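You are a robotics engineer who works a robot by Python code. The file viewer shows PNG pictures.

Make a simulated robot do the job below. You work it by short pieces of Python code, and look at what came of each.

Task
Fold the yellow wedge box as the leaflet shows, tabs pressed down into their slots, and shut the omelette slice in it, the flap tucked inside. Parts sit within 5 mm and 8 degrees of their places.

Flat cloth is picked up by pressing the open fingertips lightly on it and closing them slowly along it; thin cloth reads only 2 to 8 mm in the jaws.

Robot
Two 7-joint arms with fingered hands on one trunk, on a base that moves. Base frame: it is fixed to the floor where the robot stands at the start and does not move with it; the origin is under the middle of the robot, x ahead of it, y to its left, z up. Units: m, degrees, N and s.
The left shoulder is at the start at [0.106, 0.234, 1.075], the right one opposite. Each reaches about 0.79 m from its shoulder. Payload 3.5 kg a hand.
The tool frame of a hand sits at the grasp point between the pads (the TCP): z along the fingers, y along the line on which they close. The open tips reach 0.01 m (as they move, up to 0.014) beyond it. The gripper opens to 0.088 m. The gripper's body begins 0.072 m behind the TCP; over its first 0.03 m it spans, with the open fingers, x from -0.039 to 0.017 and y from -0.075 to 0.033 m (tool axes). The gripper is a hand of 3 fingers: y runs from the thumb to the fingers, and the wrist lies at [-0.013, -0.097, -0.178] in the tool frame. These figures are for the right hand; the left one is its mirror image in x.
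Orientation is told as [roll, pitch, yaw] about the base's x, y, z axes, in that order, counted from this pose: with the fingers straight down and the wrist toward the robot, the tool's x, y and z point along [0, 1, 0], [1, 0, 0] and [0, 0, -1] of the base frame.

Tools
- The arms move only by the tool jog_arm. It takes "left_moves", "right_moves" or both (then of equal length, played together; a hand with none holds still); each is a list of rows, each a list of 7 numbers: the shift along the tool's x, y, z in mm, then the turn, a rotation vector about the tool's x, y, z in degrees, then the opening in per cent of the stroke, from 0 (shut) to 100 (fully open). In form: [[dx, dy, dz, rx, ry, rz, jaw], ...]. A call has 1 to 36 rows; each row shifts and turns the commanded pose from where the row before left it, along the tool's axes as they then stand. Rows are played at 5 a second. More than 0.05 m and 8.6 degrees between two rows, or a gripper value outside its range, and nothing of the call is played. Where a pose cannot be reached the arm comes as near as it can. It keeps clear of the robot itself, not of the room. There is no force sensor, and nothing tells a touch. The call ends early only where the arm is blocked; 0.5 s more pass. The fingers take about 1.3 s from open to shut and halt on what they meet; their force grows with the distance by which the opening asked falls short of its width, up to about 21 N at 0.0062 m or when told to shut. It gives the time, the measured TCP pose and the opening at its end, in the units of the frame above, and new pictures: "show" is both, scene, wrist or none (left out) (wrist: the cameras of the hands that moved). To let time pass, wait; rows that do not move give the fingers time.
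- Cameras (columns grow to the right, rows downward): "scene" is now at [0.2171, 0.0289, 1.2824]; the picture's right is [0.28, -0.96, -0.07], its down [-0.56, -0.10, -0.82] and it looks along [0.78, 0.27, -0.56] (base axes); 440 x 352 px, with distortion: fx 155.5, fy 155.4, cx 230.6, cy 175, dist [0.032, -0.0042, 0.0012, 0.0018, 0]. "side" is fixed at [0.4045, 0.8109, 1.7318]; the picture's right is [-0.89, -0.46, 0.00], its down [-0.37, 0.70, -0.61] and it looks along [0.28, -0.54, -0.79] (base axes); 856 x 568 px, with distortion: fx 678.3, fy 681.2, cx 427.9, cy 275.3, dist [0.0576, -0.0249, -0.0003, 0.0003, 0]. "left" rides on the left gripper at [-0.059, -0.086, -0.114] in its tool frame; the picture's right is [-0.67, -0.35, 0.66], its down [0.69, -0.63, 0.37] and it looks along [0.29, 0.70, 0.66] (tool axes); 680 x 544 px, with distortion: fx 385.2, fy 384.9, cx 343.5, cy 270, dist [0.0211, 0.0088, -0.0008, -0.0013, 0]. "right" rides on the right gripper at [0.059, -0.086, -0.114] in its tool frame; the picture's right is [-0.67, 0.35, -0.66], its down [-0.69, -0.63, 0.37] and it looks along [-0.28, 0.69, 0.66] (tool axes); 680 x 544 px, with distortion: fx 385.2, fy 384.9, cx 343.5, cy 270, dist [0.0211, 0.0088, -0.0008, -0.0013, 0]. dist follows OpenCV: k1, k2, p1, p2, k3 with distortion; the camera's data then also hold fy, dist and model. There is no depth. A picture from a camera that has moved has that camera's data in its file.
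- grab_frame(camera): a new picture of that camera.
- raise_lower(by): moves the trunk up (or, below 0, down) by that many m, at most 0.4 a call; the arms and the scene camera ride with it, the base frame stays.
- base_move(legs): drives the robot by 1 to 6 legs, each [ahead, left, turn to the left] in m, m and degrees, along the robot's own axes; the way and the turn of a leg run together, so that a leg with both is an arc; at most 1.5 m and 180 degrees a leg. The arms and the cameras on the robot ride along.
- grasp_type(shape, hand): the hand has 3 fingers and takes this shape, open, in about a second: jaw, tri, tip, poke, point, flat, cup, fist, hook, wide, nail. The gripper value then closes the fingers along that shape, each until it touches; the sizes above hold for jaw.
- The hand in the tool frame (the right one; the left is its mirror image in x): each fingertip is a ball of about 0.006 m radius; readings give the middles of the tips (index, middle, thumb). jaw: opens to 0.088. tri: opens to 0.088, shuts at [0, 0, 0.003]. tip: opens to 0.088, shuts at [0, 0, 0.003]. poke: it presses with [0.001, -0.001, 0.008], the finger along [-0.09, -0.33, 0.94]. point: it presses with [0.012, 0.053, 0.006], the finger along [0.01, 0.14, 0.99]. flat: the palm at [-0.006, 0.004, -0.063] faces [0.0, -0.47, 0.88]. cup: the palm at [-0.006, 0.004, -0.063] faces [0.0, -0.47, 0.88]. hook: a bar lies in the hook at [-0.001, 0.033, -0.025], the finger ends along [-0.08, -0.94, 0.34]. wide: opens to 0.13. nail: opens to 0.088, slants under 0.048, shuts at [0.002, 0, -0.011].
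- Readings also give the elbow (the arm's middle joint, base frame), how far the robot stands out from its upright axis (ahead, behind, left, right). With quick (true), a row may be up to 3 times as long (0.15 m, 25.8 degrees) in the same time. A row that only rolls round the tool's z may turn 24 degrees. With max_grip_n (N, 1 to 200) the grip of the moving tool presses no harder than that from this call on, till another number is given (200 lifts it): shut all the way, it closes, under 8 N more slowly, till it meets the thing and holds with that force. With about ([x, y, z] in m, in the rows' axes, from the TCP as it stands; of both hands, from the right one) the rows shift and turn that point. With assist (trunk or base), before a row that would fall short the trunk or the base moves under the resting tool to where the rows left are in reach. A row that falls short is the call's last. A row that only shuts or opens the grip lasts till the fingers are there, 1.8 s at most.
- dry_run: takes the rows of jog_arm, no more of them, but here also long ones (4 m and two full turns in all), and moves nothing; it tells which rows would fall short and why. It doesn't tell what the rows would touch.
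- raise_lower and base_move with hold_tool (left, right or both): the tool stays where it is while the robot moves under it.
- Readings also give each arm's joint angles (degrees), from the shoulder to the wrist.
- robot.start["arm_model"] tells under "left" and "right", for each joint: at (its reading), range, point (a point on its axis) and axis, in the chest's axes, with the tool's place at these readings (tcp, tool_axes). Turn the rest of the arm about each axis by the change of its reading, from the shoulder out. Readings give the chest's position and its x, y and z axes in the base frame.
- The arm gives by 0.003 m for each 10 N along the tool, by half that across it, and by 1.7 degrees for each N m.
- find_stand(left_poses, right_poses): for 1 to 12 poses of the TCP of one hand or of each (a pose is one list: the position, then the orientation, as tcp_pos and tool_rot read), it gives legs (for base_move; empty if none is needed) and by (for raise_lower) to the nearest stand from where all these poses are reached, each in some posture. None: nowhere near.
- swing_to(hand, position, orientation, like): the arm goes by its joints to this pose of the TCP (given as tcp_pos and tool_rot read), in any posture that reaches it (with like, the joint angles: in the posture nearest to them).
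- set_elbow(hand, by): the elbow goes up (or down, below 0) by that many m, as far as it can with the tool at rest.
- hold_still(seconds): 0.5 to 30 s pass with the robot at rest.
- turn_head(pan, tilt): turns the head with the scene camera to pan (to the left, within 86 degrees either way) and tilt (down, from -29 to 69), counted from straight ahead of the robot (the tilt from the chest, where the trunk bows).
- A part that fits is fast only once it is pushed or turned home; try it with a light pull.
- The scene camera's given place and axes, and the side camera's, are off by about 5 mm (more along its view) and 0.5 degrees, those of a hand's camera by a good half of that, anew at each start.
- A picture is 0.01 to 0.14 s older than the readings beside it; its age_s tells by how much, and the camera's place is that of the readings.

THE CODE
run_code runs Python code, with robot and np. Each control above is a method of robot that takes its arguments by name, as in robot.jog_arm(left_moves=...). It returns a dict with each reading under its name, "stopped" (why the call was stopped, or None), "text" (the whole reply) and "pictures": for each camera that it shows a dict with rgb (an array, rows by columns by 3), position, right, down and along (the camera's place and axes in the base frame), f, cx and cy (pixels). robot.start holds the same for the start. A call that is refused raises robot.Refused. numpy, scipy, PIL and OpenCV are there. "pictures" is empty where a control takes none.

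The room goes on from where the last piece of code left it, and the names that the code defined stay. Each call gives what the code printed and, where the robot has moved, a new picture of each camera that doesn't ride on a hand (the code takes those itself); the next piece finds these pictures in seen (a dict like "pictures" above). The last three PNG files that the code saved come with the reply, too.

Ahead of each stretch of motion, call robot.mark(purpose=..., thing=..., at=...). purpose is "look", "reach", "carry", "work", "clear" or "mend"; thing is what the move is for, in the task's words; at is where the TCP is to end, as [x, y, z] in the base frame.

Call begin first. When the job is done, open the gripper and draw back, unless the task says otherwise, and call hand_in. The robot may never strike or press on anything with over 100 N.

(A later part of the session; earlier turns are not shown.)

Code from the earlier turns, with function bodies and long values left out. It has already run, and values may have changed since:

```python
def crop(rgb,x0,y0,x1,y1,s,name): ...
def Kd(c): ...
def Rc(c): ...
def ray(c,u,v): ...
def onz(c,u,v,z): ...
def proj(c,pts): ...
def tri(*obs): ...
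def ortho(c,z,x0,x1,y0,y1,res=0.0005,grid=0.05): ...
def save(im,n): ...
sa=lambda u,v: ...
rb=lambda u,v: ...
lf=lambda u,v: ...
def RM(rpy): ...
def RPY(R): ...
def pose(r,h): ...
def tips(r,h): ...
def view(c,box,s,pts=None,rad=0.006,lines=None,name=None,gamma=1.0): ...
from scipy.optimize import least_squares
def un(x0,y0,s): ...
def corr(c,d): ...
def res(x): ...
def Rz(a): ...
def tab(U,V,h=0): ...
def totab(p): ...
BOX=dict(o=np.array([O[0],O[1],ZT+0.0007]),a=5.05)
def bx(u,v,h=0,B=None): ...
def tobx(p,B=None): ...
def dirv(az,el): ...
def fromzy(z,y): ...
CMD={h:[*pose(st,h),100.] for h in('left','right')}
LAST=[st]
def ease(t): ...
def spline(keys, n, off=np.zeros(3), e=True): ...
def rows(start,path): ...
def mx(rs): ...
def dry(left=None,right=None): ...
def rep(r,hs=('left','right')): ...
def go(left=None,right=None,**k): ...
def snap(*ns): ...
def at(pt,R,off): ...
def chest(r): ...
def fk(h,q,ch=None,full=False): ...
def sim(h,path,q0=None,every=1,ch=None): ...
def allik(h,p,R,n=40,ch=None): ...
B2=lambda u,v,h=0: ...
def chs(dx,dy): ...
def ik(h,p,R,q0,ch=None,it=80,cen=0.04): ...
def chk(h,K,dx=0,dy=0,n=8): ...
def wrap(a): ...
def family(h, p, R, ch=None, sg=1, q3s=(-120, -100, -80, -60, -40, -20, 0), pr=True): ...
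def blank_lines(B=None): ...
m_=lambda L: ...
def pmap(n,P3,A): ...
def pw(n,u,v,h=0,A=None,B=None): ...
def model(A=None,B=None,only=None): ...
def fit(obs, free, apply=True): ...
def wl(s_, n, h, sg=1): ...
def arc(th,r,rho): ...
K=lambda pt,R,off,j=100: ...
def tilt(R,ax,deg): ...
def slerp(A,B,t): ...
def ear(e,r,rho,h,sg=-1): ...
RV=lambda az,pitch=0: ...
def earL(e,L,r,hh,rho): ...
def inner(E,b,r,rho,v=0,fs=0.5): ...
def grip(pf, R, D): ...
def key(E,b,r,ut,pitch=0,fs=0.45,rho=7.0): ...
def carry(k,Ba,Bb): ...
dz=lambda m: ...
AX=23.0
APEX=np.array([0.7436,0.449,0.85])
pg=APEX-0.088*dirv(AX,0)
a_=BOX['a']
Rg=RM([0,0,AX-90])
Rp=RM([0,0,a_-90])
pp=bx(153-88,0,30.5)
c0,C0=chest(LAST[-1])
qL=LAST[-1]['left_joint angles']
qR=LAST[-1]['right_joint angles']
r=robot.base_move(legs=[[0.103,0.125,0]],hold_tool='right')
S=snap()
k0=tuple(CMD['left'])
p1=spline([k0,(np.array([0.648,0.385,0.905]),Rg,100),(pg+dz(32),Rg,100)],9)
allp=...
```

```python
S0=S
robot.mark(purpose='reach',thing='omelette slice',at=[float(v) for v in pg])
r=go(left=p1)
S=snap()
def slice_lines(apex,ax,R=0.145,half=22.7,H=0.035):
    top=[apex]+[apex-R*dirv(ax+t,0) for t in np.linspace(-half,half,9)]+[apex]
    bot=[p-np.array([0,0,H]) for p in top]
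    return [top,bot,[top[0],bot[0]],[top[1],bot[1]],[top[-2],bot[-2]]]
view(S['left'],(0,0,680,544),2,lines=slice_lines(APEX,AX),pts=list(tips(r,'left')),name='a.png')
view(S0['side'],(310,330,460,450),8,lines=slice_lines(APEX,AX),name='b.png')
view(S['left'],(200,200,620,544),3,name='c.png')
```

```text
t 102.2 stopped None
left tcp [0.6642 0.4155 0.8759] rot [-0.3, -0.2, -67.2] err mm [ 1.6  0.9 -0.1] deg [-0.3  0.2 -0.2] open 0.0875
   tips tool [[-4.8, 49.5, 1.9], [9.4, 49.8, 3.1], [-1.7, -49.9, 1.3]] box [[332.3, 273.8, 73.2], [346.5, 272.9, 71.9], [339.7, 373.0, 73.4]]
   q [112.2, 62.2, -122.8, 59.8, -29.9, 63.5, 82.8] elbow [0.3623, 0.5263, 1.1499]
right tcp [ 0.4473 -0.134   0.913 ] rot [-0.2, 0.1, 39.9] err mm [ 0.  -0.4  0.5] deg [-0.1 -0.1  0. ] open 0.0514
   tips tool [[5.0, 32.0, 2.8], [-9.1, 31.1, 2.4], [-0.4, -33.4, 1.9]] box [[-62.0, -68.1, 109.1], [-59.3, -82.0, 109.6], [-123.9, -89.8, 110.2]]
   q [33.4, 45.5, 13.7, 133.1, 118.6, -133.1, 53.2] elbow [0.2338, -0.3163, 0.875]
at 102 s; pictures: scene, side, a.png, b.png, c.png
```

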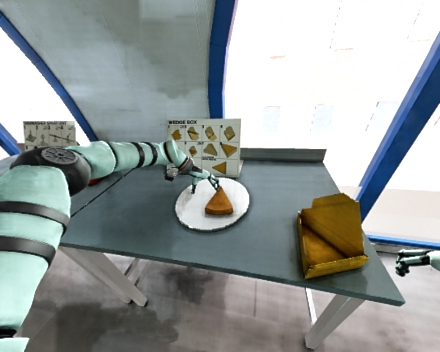

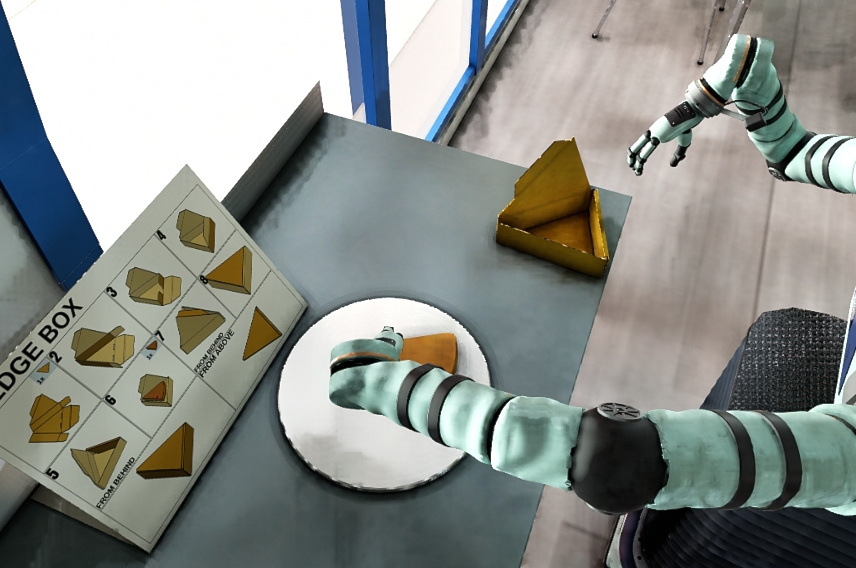

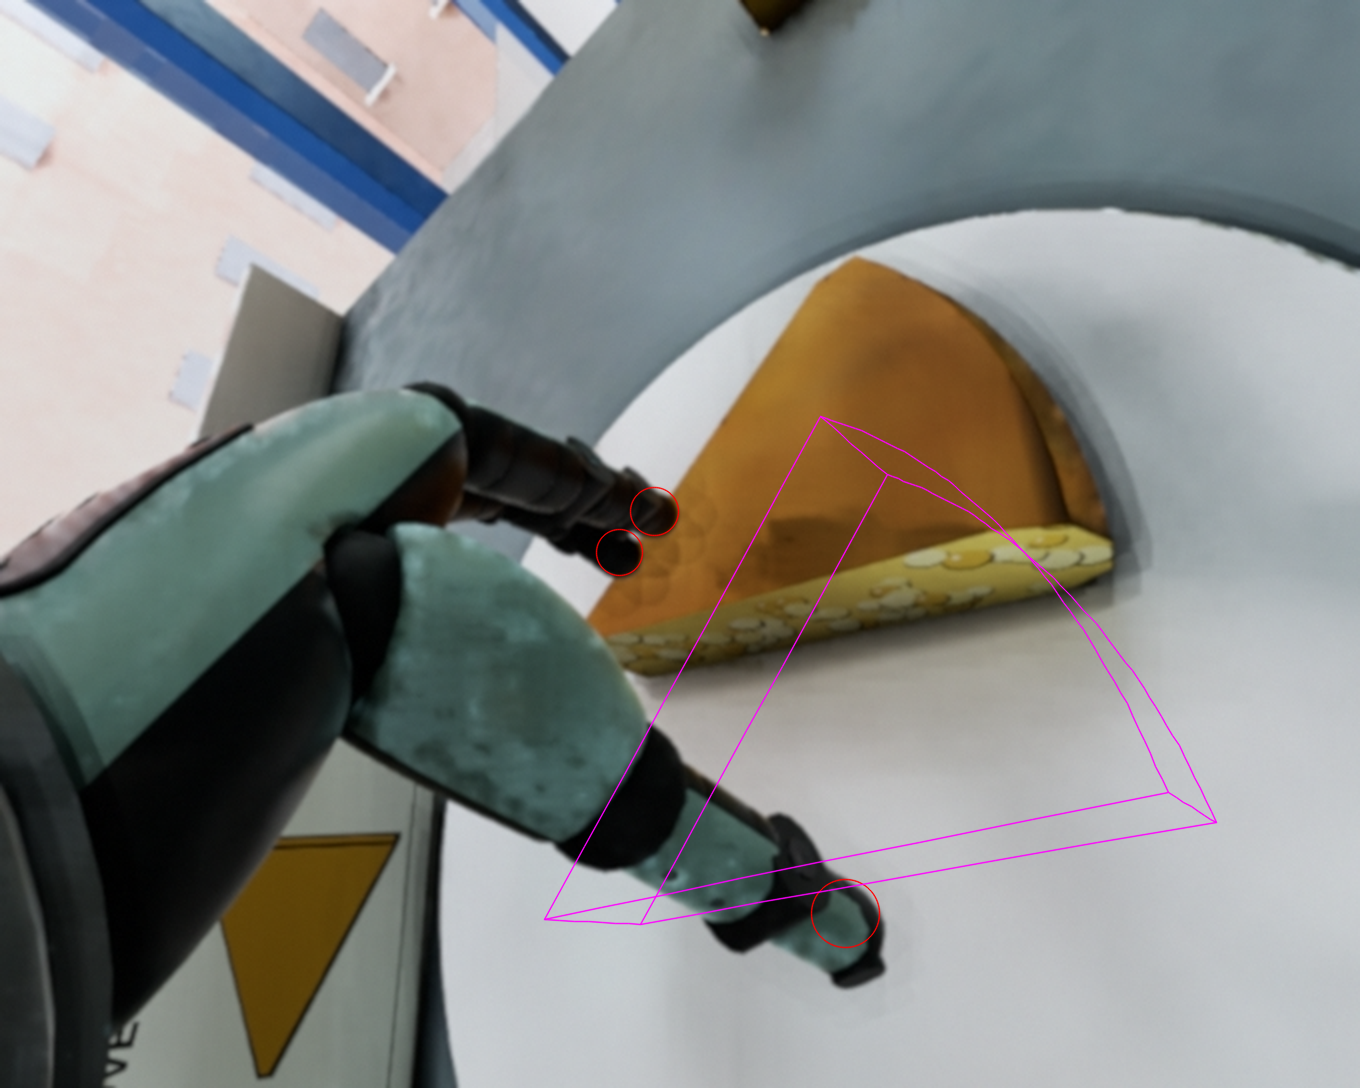

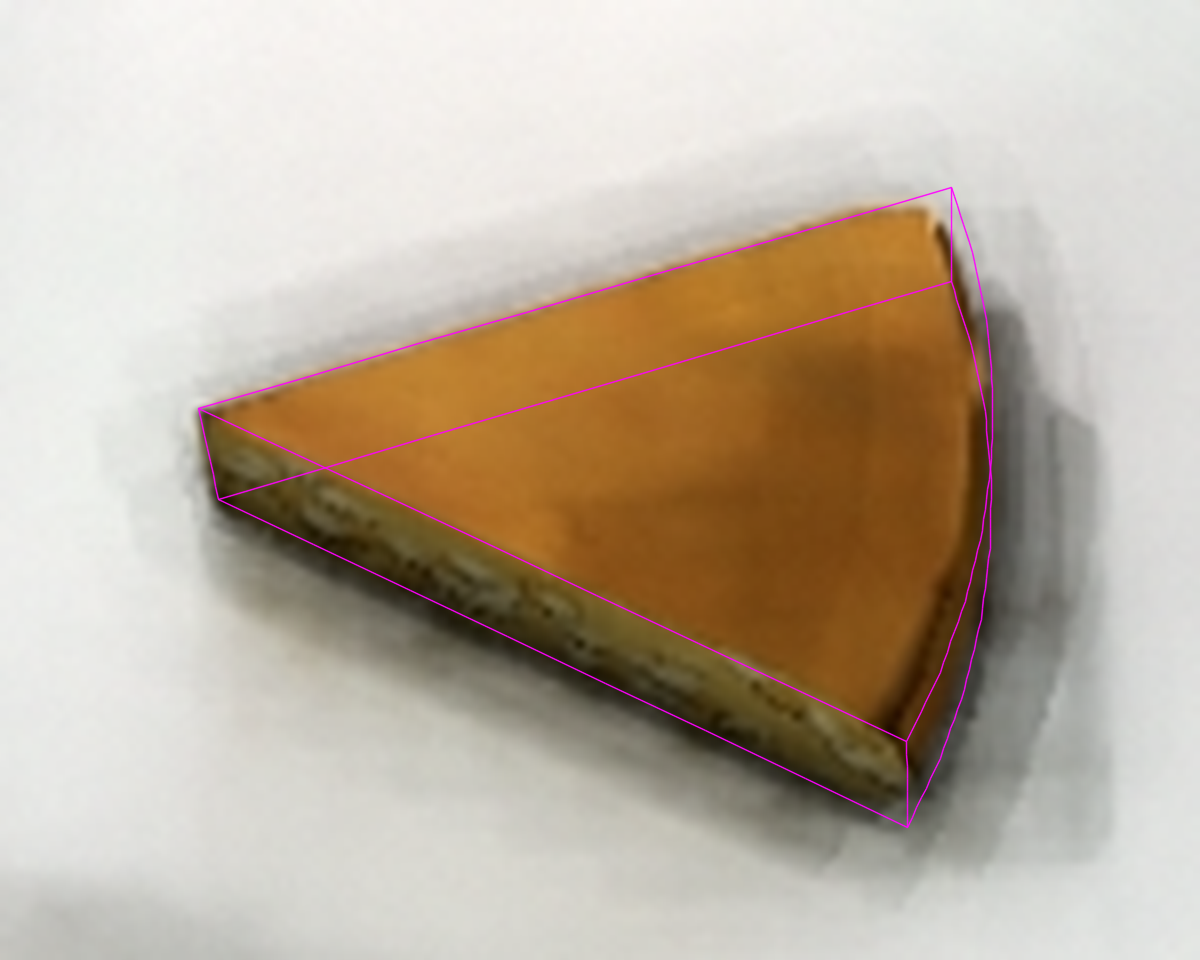

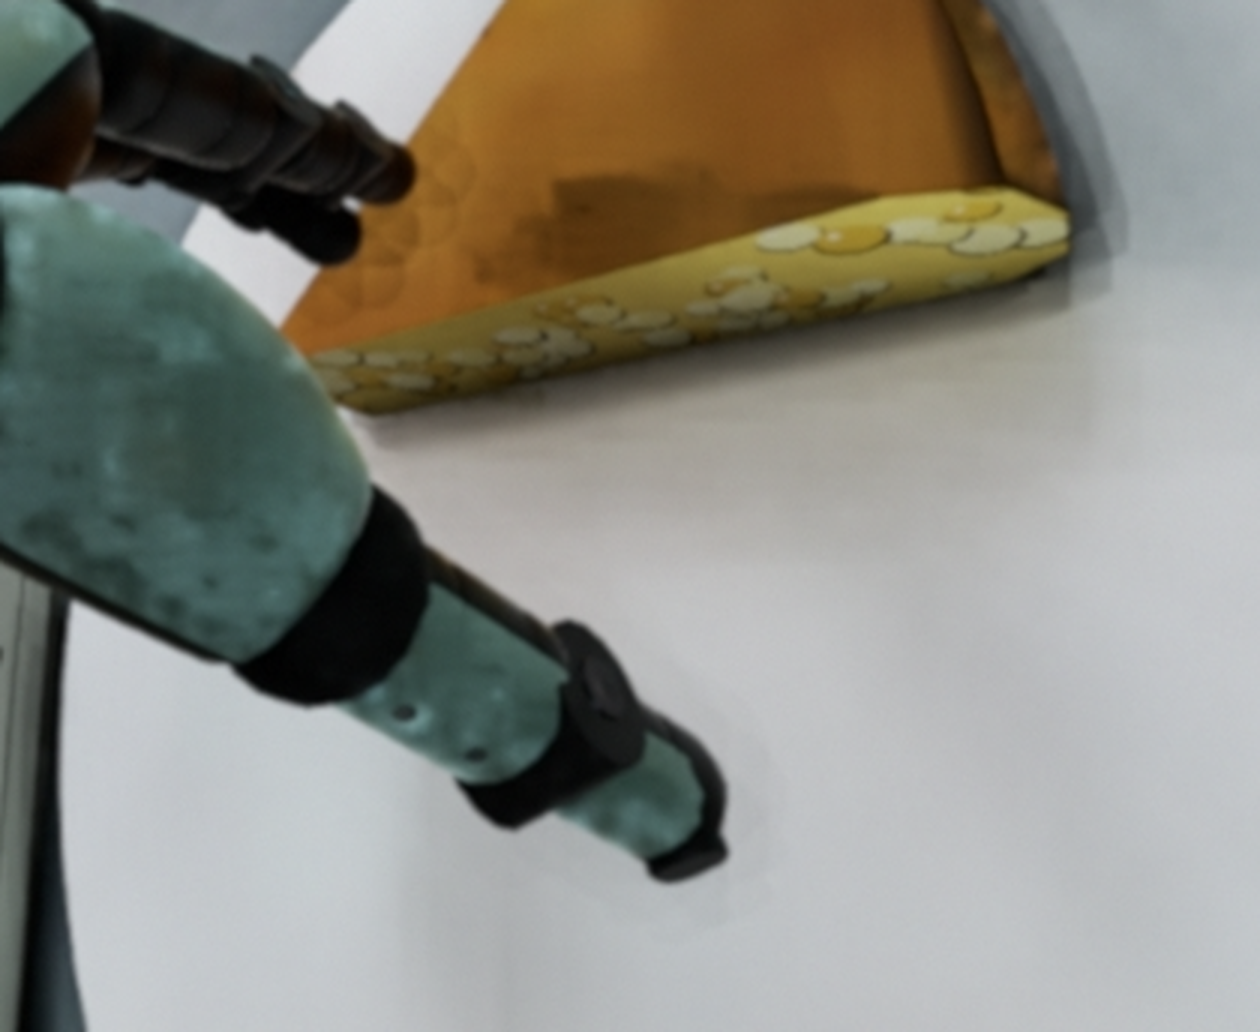

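```python
S1=snap()
print(np.abs(S1['side']['rgb'][300:420,380:480].astype(float)-S['side']['rgb'][300:420,380:480]).mean())
view(S1['left'],(270,110,590,360),4,name='a.png')
view(S1['side'],(340,300,490,420),8,name='b.png')
view(S1['scene'],(170,160,260,235),12,name='c.png')
```

```text
0.8433611111111111
at 102 s; pictures: a.png, b.png, c.png
```

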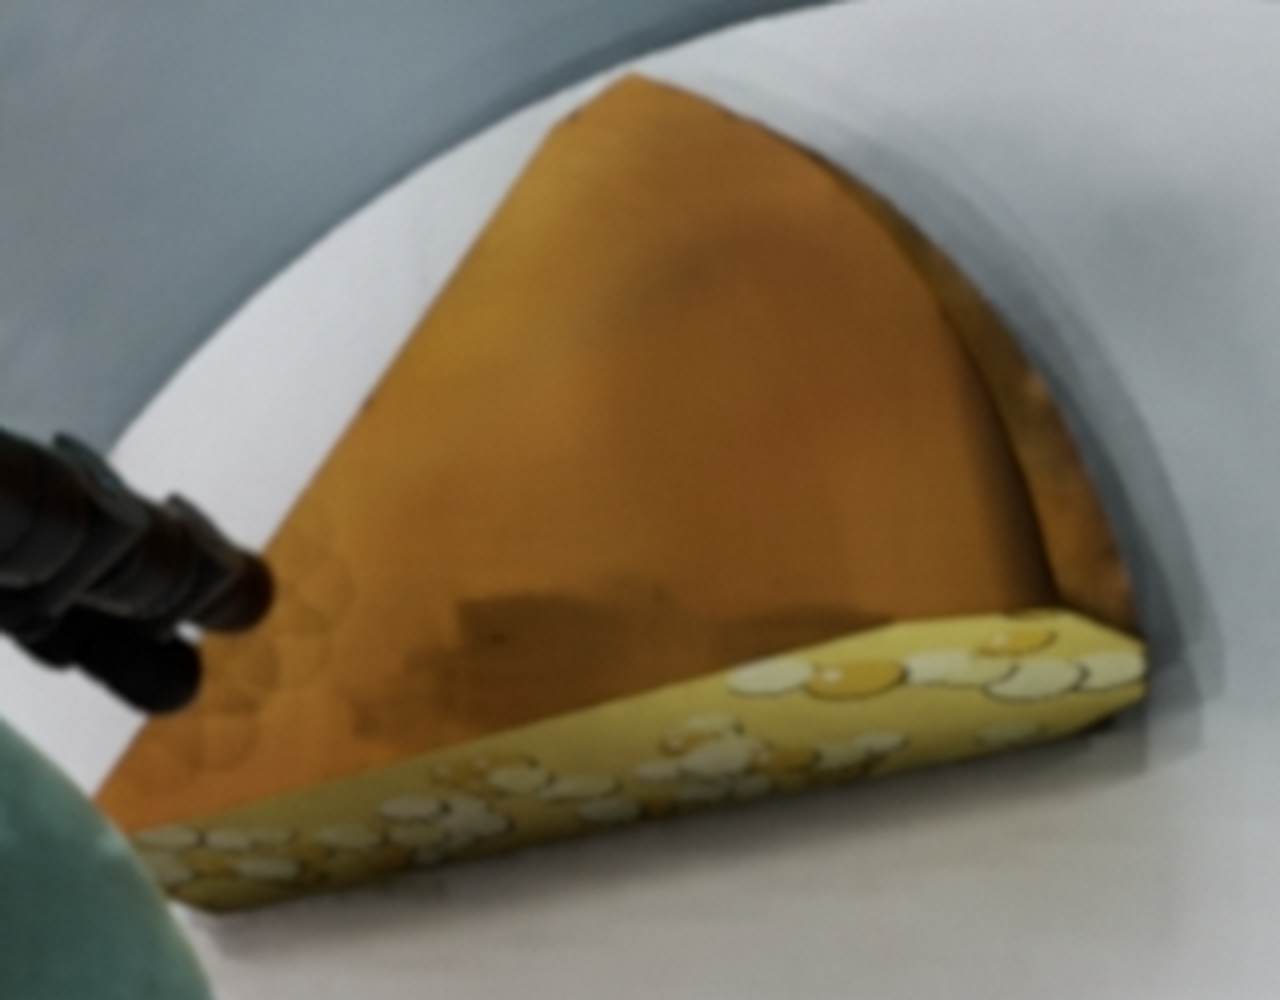

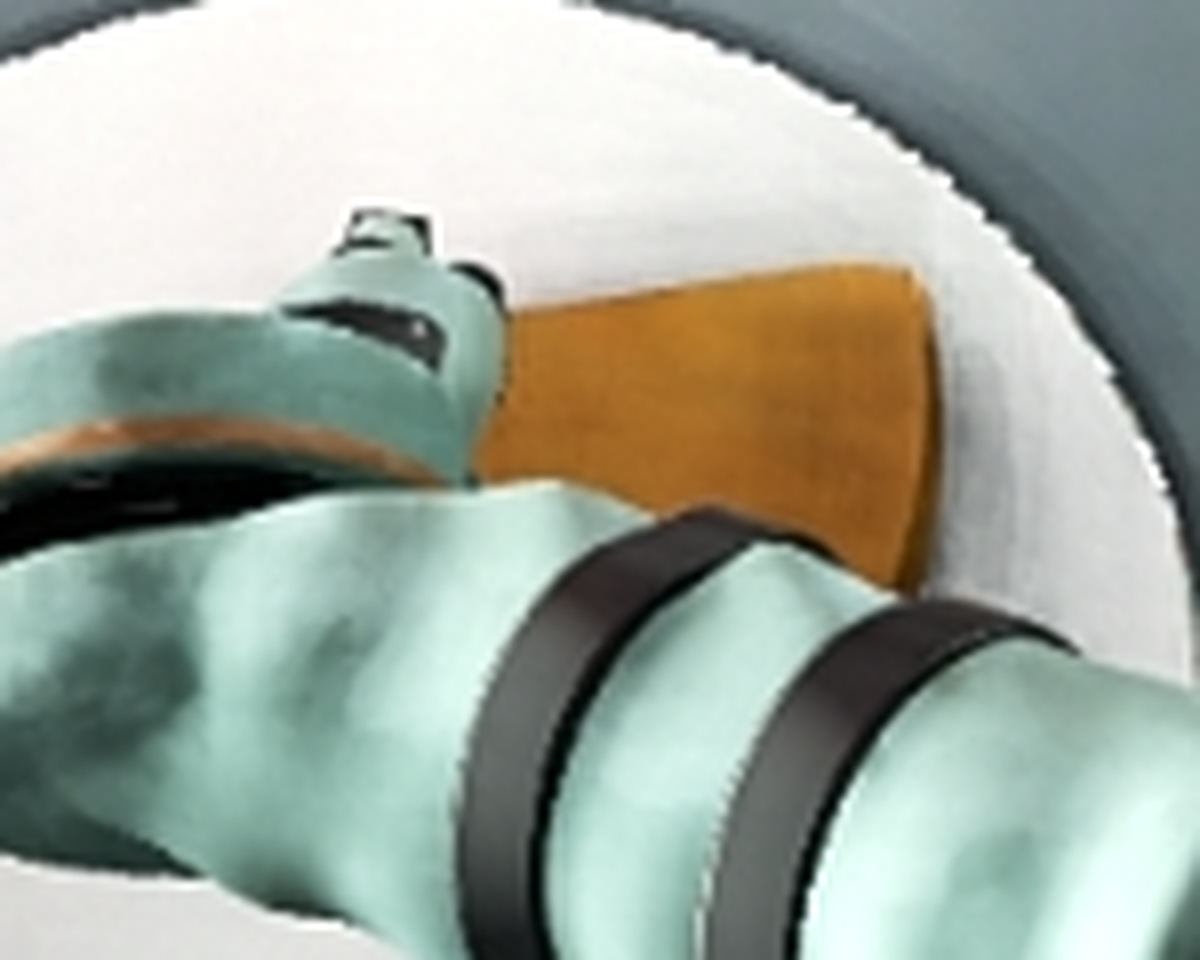

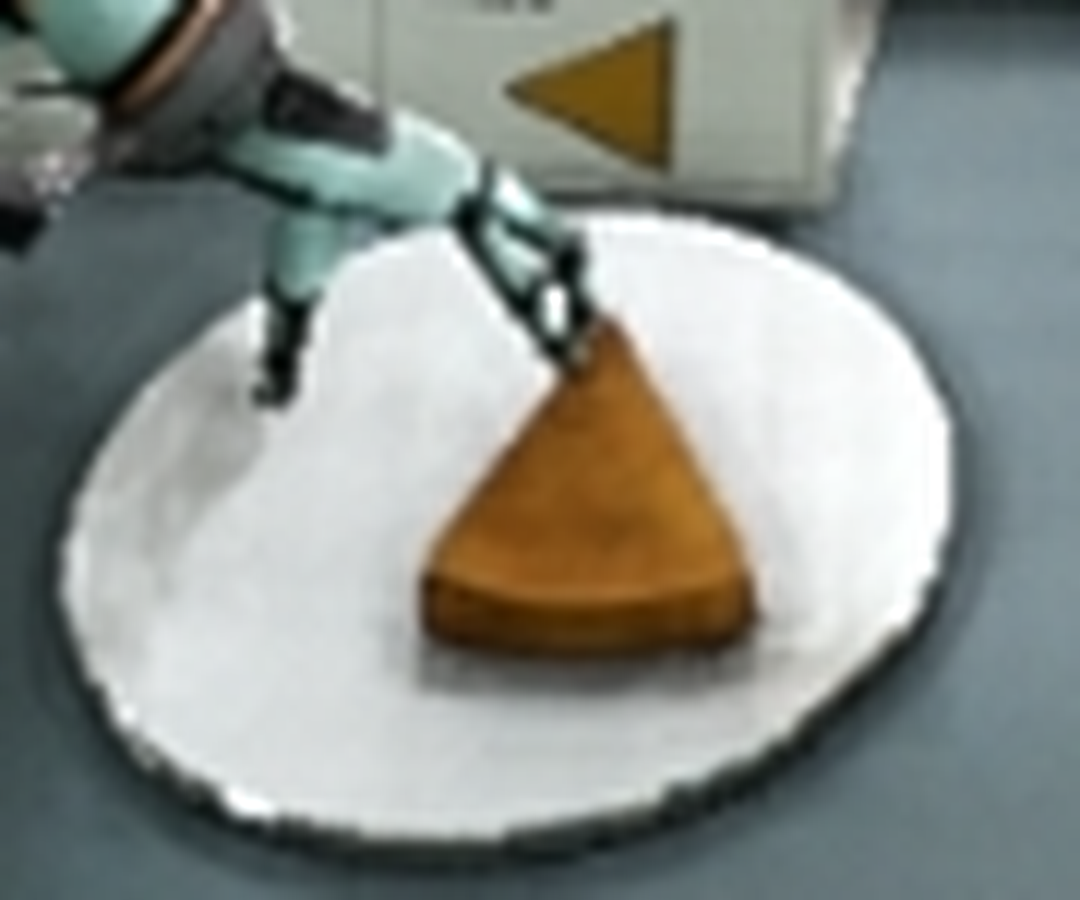

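```python
fa=un(270,110,4); fb=un(340,300,8); fc=un(170,160,12)
L_,Sd,Sc=S1['left'],S1['side'],S1['scene']
def sp(x,rr,sg,z): # point on the cut face; sg=+1 left
    return np.array([x[0],x[1],0])-rr*dirv(x[2]-sg*x[3],0)+[0,0,z]
def lres(c,uv,a,b):
    oo,rr=ray(c,*uv); nn=np.cross(a-oo,b-oo); return nn@rr/np.linalg.norm(nn)*c['f']
def rs(x):
    zt,zb,r1,r2,z2=x[4:9]; o=[]
    for uv in[(130,833),(500,725),(900,620)]: o.append(lres(L_,fa(*uv),sp(x,0,1,zt),sp(x,.1,1,zt)))
    for uv in[(95,803),(365,405),(553,128)]: o.append(lres(L_,fa(*uv),sp(x,0,-1,zt),sp(x,.1,-1,zt)))
    for uv in[(650,822),(1080,735)]: o.append(lres(L_,fa(*uv),sp(x,0,1,zb),sp(x,.1,1,zb)))
    o+=list(proj(L_,sp(x,0,1,zb))[0]-fa(220,912))
    o+=list(0.5*(proj(L_,sp(x,r1,1,zt))[0]-fa(900,620)))+list(0.5*(proj(L_,sp(x,r1,-1,zt))[0]-fa(553,128)))
    o+=list(proj(L_,sp(x,r2,1,z2))[0]-fa(1058,607))+list(proj(L_,sp(x,r2,-1,z2))[0]-fa(632,72))
    for uv in[(515,315),(700,283),(800,267)]: o.append(lres(Sd,fb(*uv),sp(x,0,-1,zt),sp(x,.1,-1,zt)))
    o+=list(proj(Sd,sp(x,r2,-1,z2))[0]-fb(912,268))
    o+=list(proj(Sc,sp(x,0,-1,zt))[0]-fc(610,315))+list(proj(Sc,sp(x,r2,1,z2))[0]-fc(425,572))+list(proj(Sc,sp(x,r2,-1,z2))[0]-fc(748,572))
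    return np.array(o)
so=least_squares(rs,[0.72,0.39,27,22.7,0.85,0.815,0.12,0.14,0.845],x_scale=[.001,.001,1,1,.001,.001,.001,.001,.001]); x=so.x
np.set_printoptions(suppress=True,linewidth=160)
print(x.round(4)); print(rs(x).round(1))
for uv in[(1145,645),(1145,700),(1080,735)]:
    oo,rr=ray(L_,*fa(*uv)); a=sp(x,0,1,0); d=sp(x,1,1,0)-a; n=np.cross(d,[0,0,1]); p=oo+rr*((a-oo)@n)/(rr@n); print((p-a)@d,p[2])
APEX2=np.array([x[0],x[1],x[4]]); AX2=x[2]
sl=slice_lines(APEX2,AX2,half=x[3],H=x[4]-x[5])
view(L_,(270,110,590,360),4,lines=sl,name='a.png')
view(Sd,(340,300,490,420),8,lines=sl,name='b.png')
view(Sc,(170,160,260,235),12,lines=sl,name='c.png')
```

```text
[ 0.7366  0.3767 14.2591 22.4445  0.8504  0.8139  0.1265  0.1395  0.8445]
[ 0.2 -1.4 -0.3  1.   0.3 -0.1  0.2  1.4  1.   0.4 -0.1  0.2  0.2 -0.2 -0.1  0.1 -0.2 -0.1  0.5 -0.2 -0.4  0.3  0.2  0.3 -0.5 -0.7  0.8  0.  -0. ]
0.14376891424573038 0.8315235162065683
0.1401262677526788 0.8179105600413016
0.13185589111047527 0.8121088903577804
at 102 s; pictures: a.png, b.png, c.png
```

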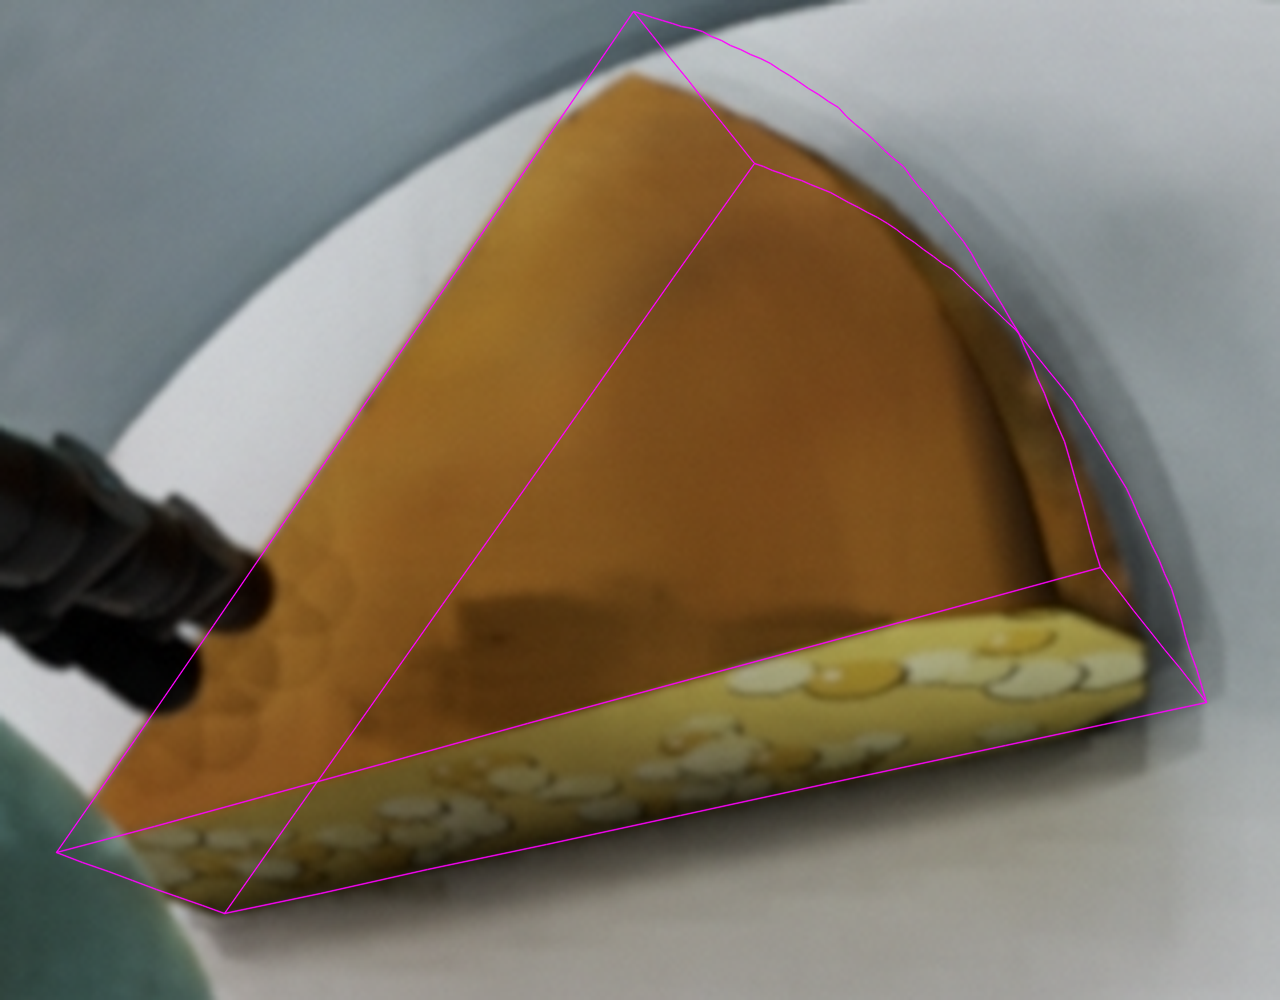

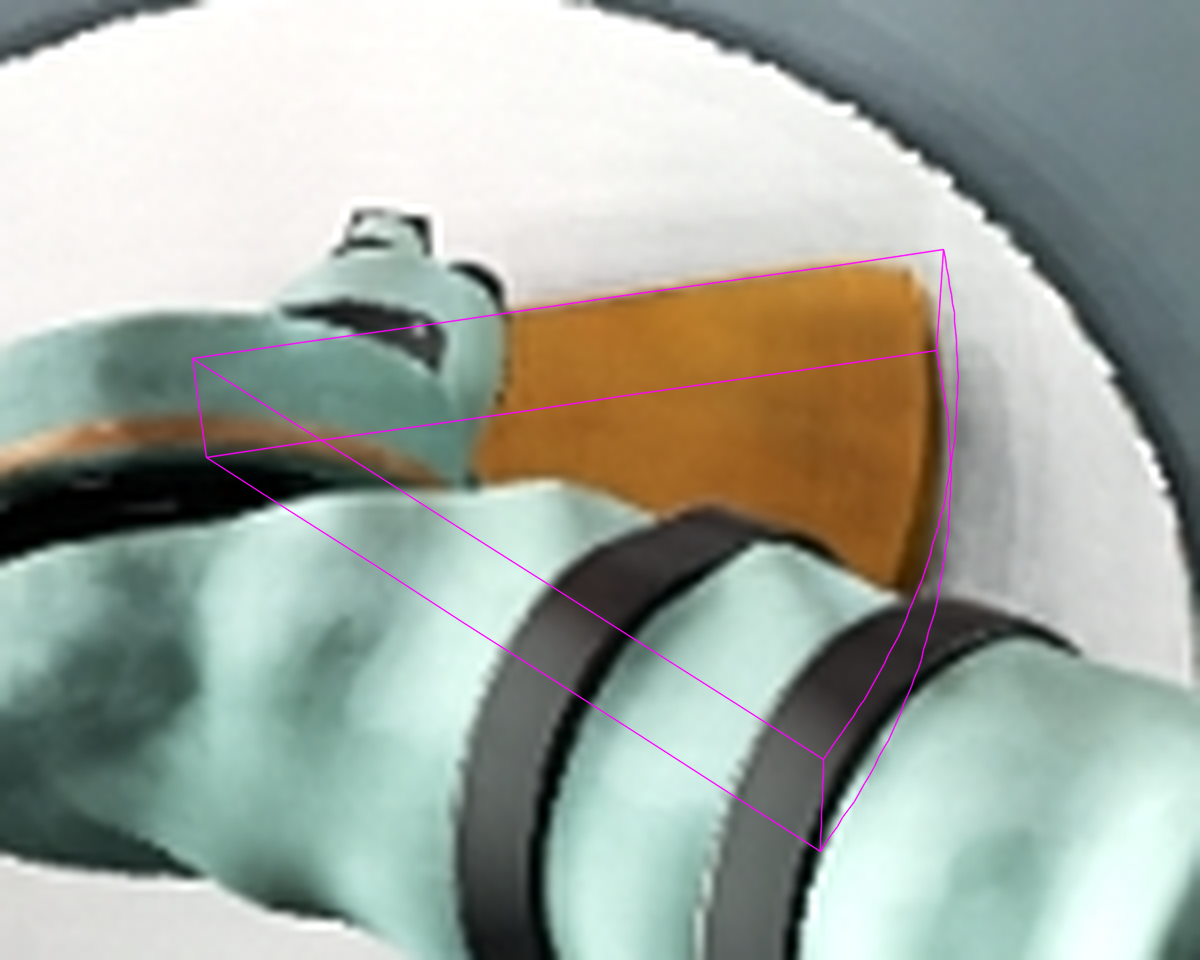

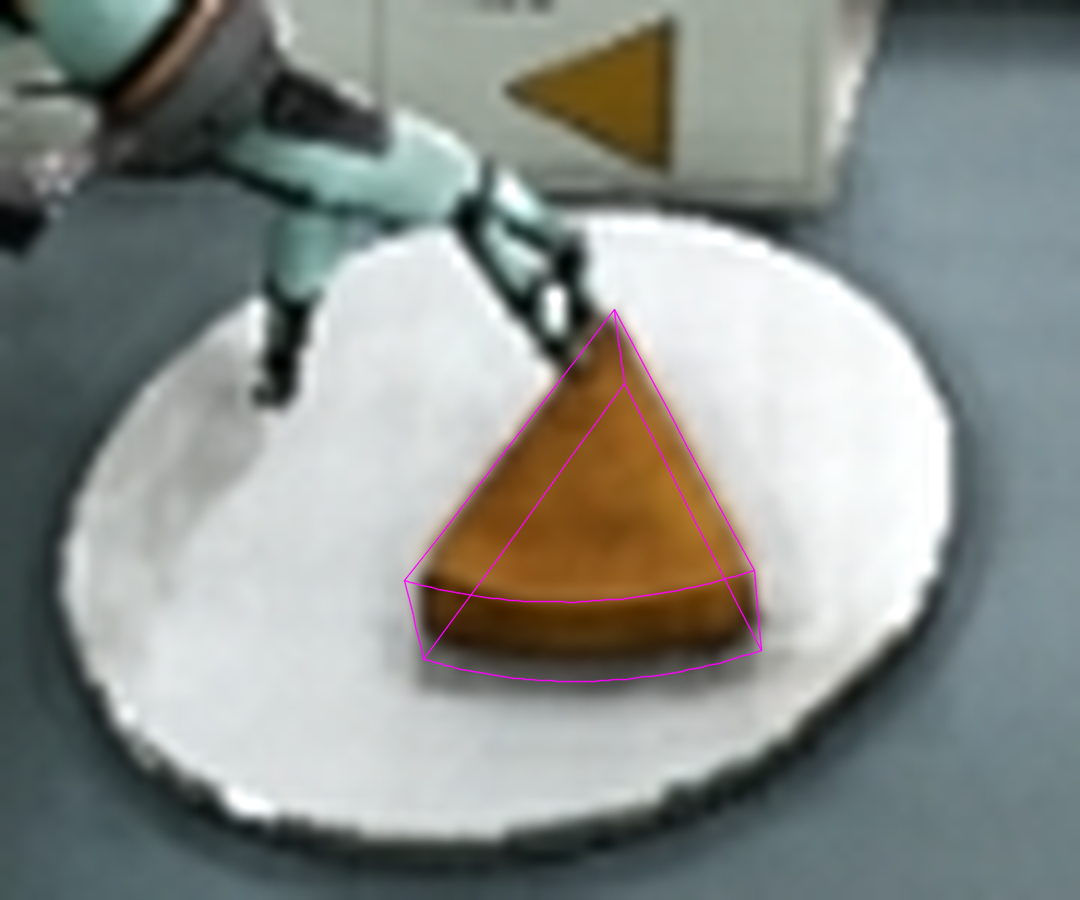

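```python
APEX,AX,HALF=APEX2,AX2,x[3]
Rg=RM([0,0,AX-90]); pg=APEX-0.088*dirv(AX,0)+0.0007*Rg[:,1]; pg[2]=0.8425
bias=np.array([0.0010,0.0004,0.0])
robot.mark(purpose='reach',thing='omelette slice',at=[float(v) for v in pg])
r=go(left=spline([tuple(CMD['left']),(pg-bias+dz(28)-0.010*Rg[:,1],Rg,100),(pg-bias+dz(20),Rg,100)],5))
S=snap()
def tosl(p): return (np.array(p)-APEX)@Rz(AX)*1000
print(tosl(tips(r,'left')).round(1))
view(S['left'],(200,150,640,544),3,lines=slice_lines(APEX,AX,0.144,HALF,0.037),pts=list(tips(r,'left')),name='a.png')
view(S['scene'],(170,160,260,235),12,lines=slice_lines(APEX,AX,0.144,HALF,0.037),pts=list(tips(r,'left')),name='c.png')
```

```text
t 103.7 stopped None
left tcp [0.6519 0.3538 0.8632] rot [-0.2, 0.1, -75.7] err mm [ 1.4 -0.2  0.7] deg [0.  0.2 0. ] open 0.0875
   tips tool [[-4.8, 49.5, 1.9], [9.4, 49.8, 3.1], [-1.7, -49.9, 1.3]] box [[287.6, 224.9, 60.2], [301.5, 221.9, 59.0], [309.6, 321.8, 61.0]]
   q [112.6, 58.2, -121.0, 64.8, -30.9, 60.9, 82.4] elbow [0.3755, 0.506, 1.1524]
right tcp [ 0.4475 -0.1341  0.9128] rot [-0.1, 0.1, 39.9] err mm [ 0.2 -0.5  0.3] deg [0. 0. 0.] open 0.0514
   tips tool [[5.0, 32.0, 2.8], [-9.1, 31.1, 2.4], [-0.4, -33.4, 1.9]] box [[-61.8, -68.3, 108.9], [-59.1, -82.2, 109.4], [-123.8, -90.0, 110.0]]
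   q [33.4, 45.5, 13.7, 133.0, 118.6, -133.1, 53.2] elbow [0.2338, -0.3163, 0.875]
[[-92.5 -50.9  10.9]
 [-78.3 -51.1   9.6]
 [-89.5  48.5  11.6]]
at 104 s; pictures: scene, side, a.png, c.png
```

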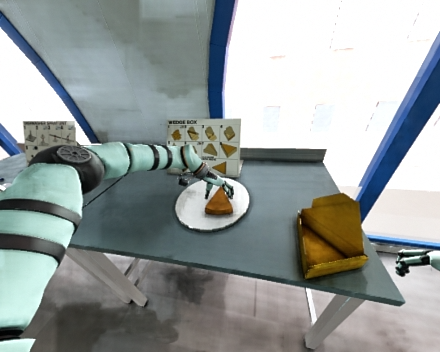

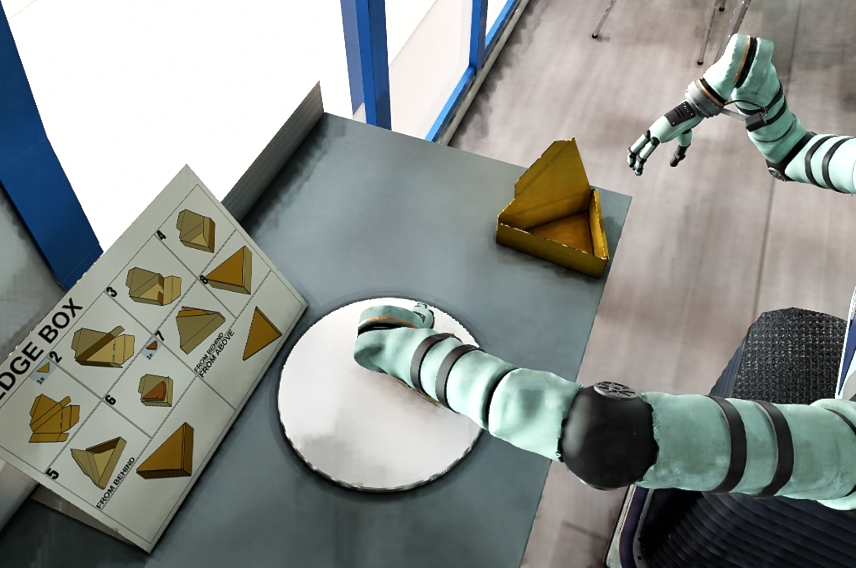

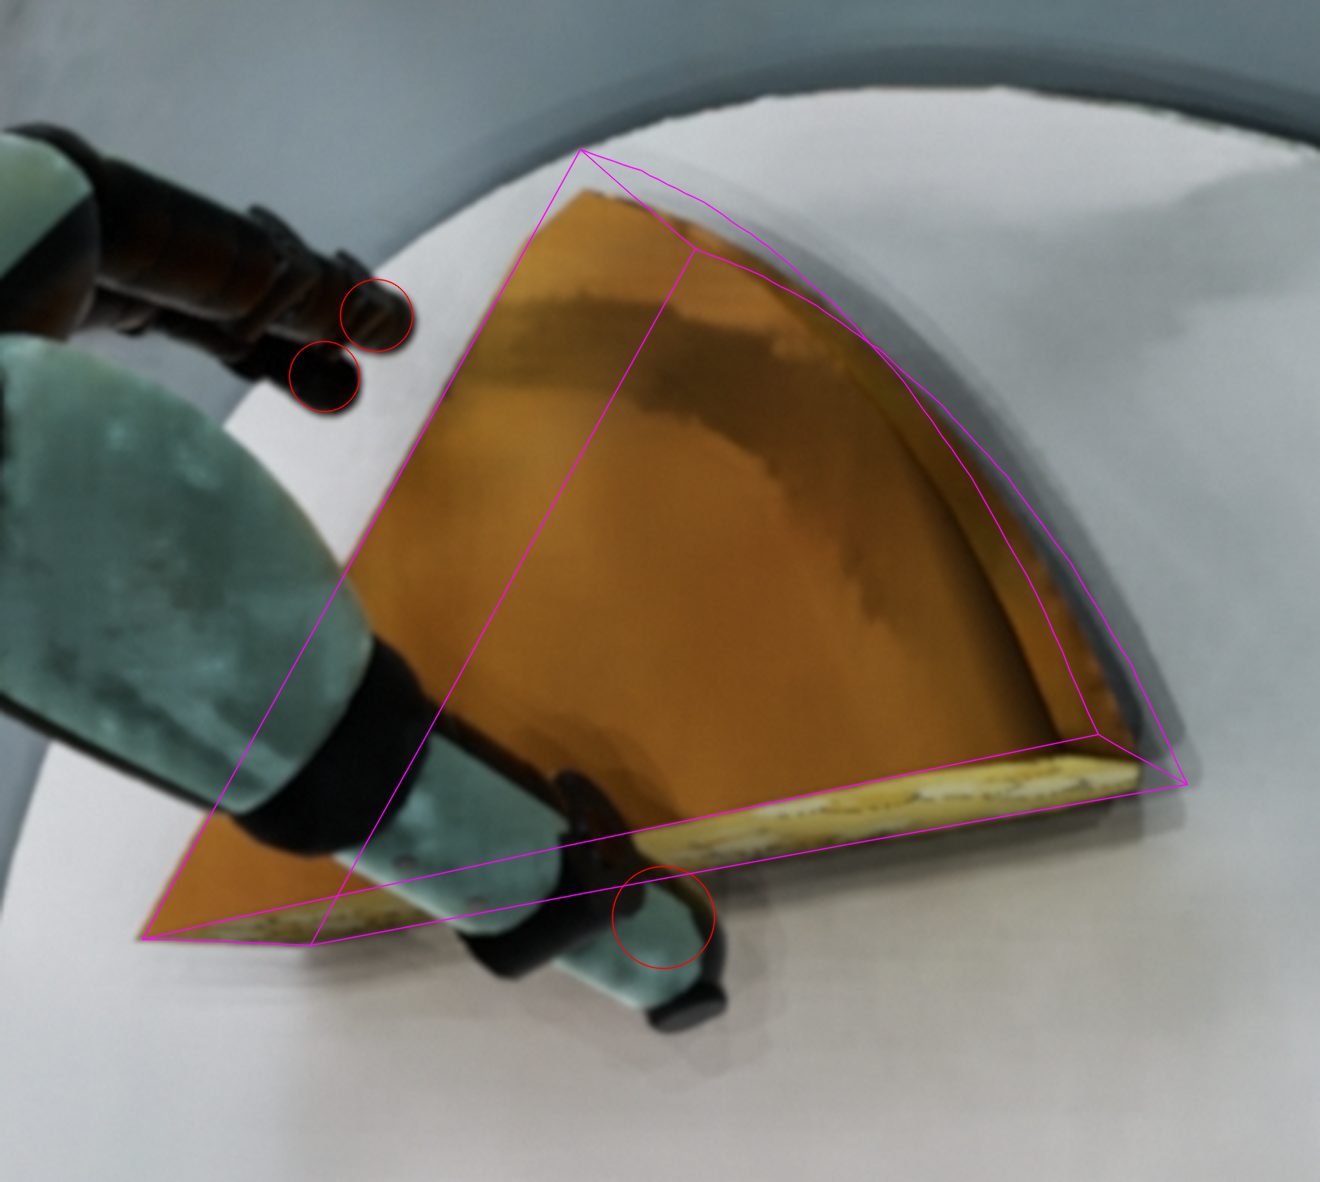

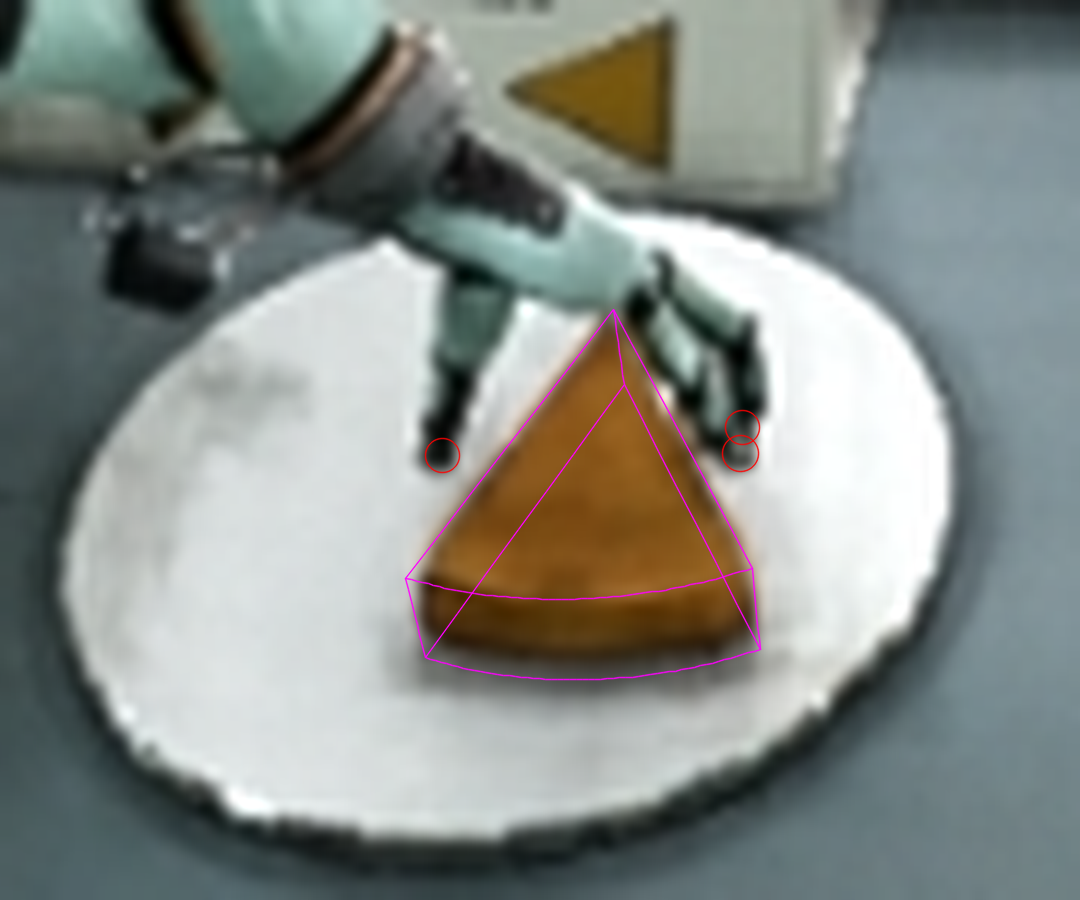

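```python
pt=pg-bias-0.0004*Rg[:,1]-dz(0.5)
r=go(left=[(pt+dz(11),Rg,100),(pt+dz(3),Rg,100),(pt,Rg,100),(pt,Rg,0)],max_grip_n=12)
S=snap()
print(tosl(tips(r,'left')).round(1))
view(S['left'],(200,150,640,544),3,lines=slice_lines(APEX,AX,0.144,HALF,0.037),pts=list(tips(r,'left')),name='a.png')
view(S['scene'],(170,160,260,235),12,lines=slice_lines(APEX,AX,0.144,HALF,0.037),pts=list(tips(r,'left')),name='c.png')
```

```text
t 105.7 stopped None
left tcp [0.6509 0.3541 0.8414] rot [-0.2, 0.1, -75.7] err mm [ 0.5 -0.3 -0.6] deg [0.  0.2 0. ] open 0.0761
   tips tool [[-4.9, 47.6, 2.4], [9.0, 38.6, 3.6], [-0.3, -47.1, 2.3]] box [[287.1, 227.4, 37.9], [302.5, 233.6, 36.7], [309.7, 319.5, 38.2]]
   q [110.0, 57.4, -120.2, 64.2, -30.2, 59.1, 81.6] elbow [0.3784, 0.5013, 1.1363]
right tcp [ 0.4475 -0.1344  0.9126] rot [-0.1, 0.1, 39.9] err mm [ 0.2 -0.8  0.1] deg [0. 0. 0.] open 0.0514
   tips tool [[5.0, 32.0, 2.8], [-9.1, 31.1, 2.4], [-0.4, -33.4, 1.9]] box [[-62.0, -68.6, 108.7], [-59.3, -82.5, 109.2], [-123.9, -90.3, 109.8]]
   q [33.4, 45.5, 13.7, 133.0, 118.6, -133.1, 53.2] elbow [0.234, -0.3162, 0.8729]
[[-93.5 -48.4 -11.4]
 [-79.6 -39.4 -12.7]
 [-89.   46.3 -11.2]]
at 106 s; pictures: scene, side, a.png, c.png
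```

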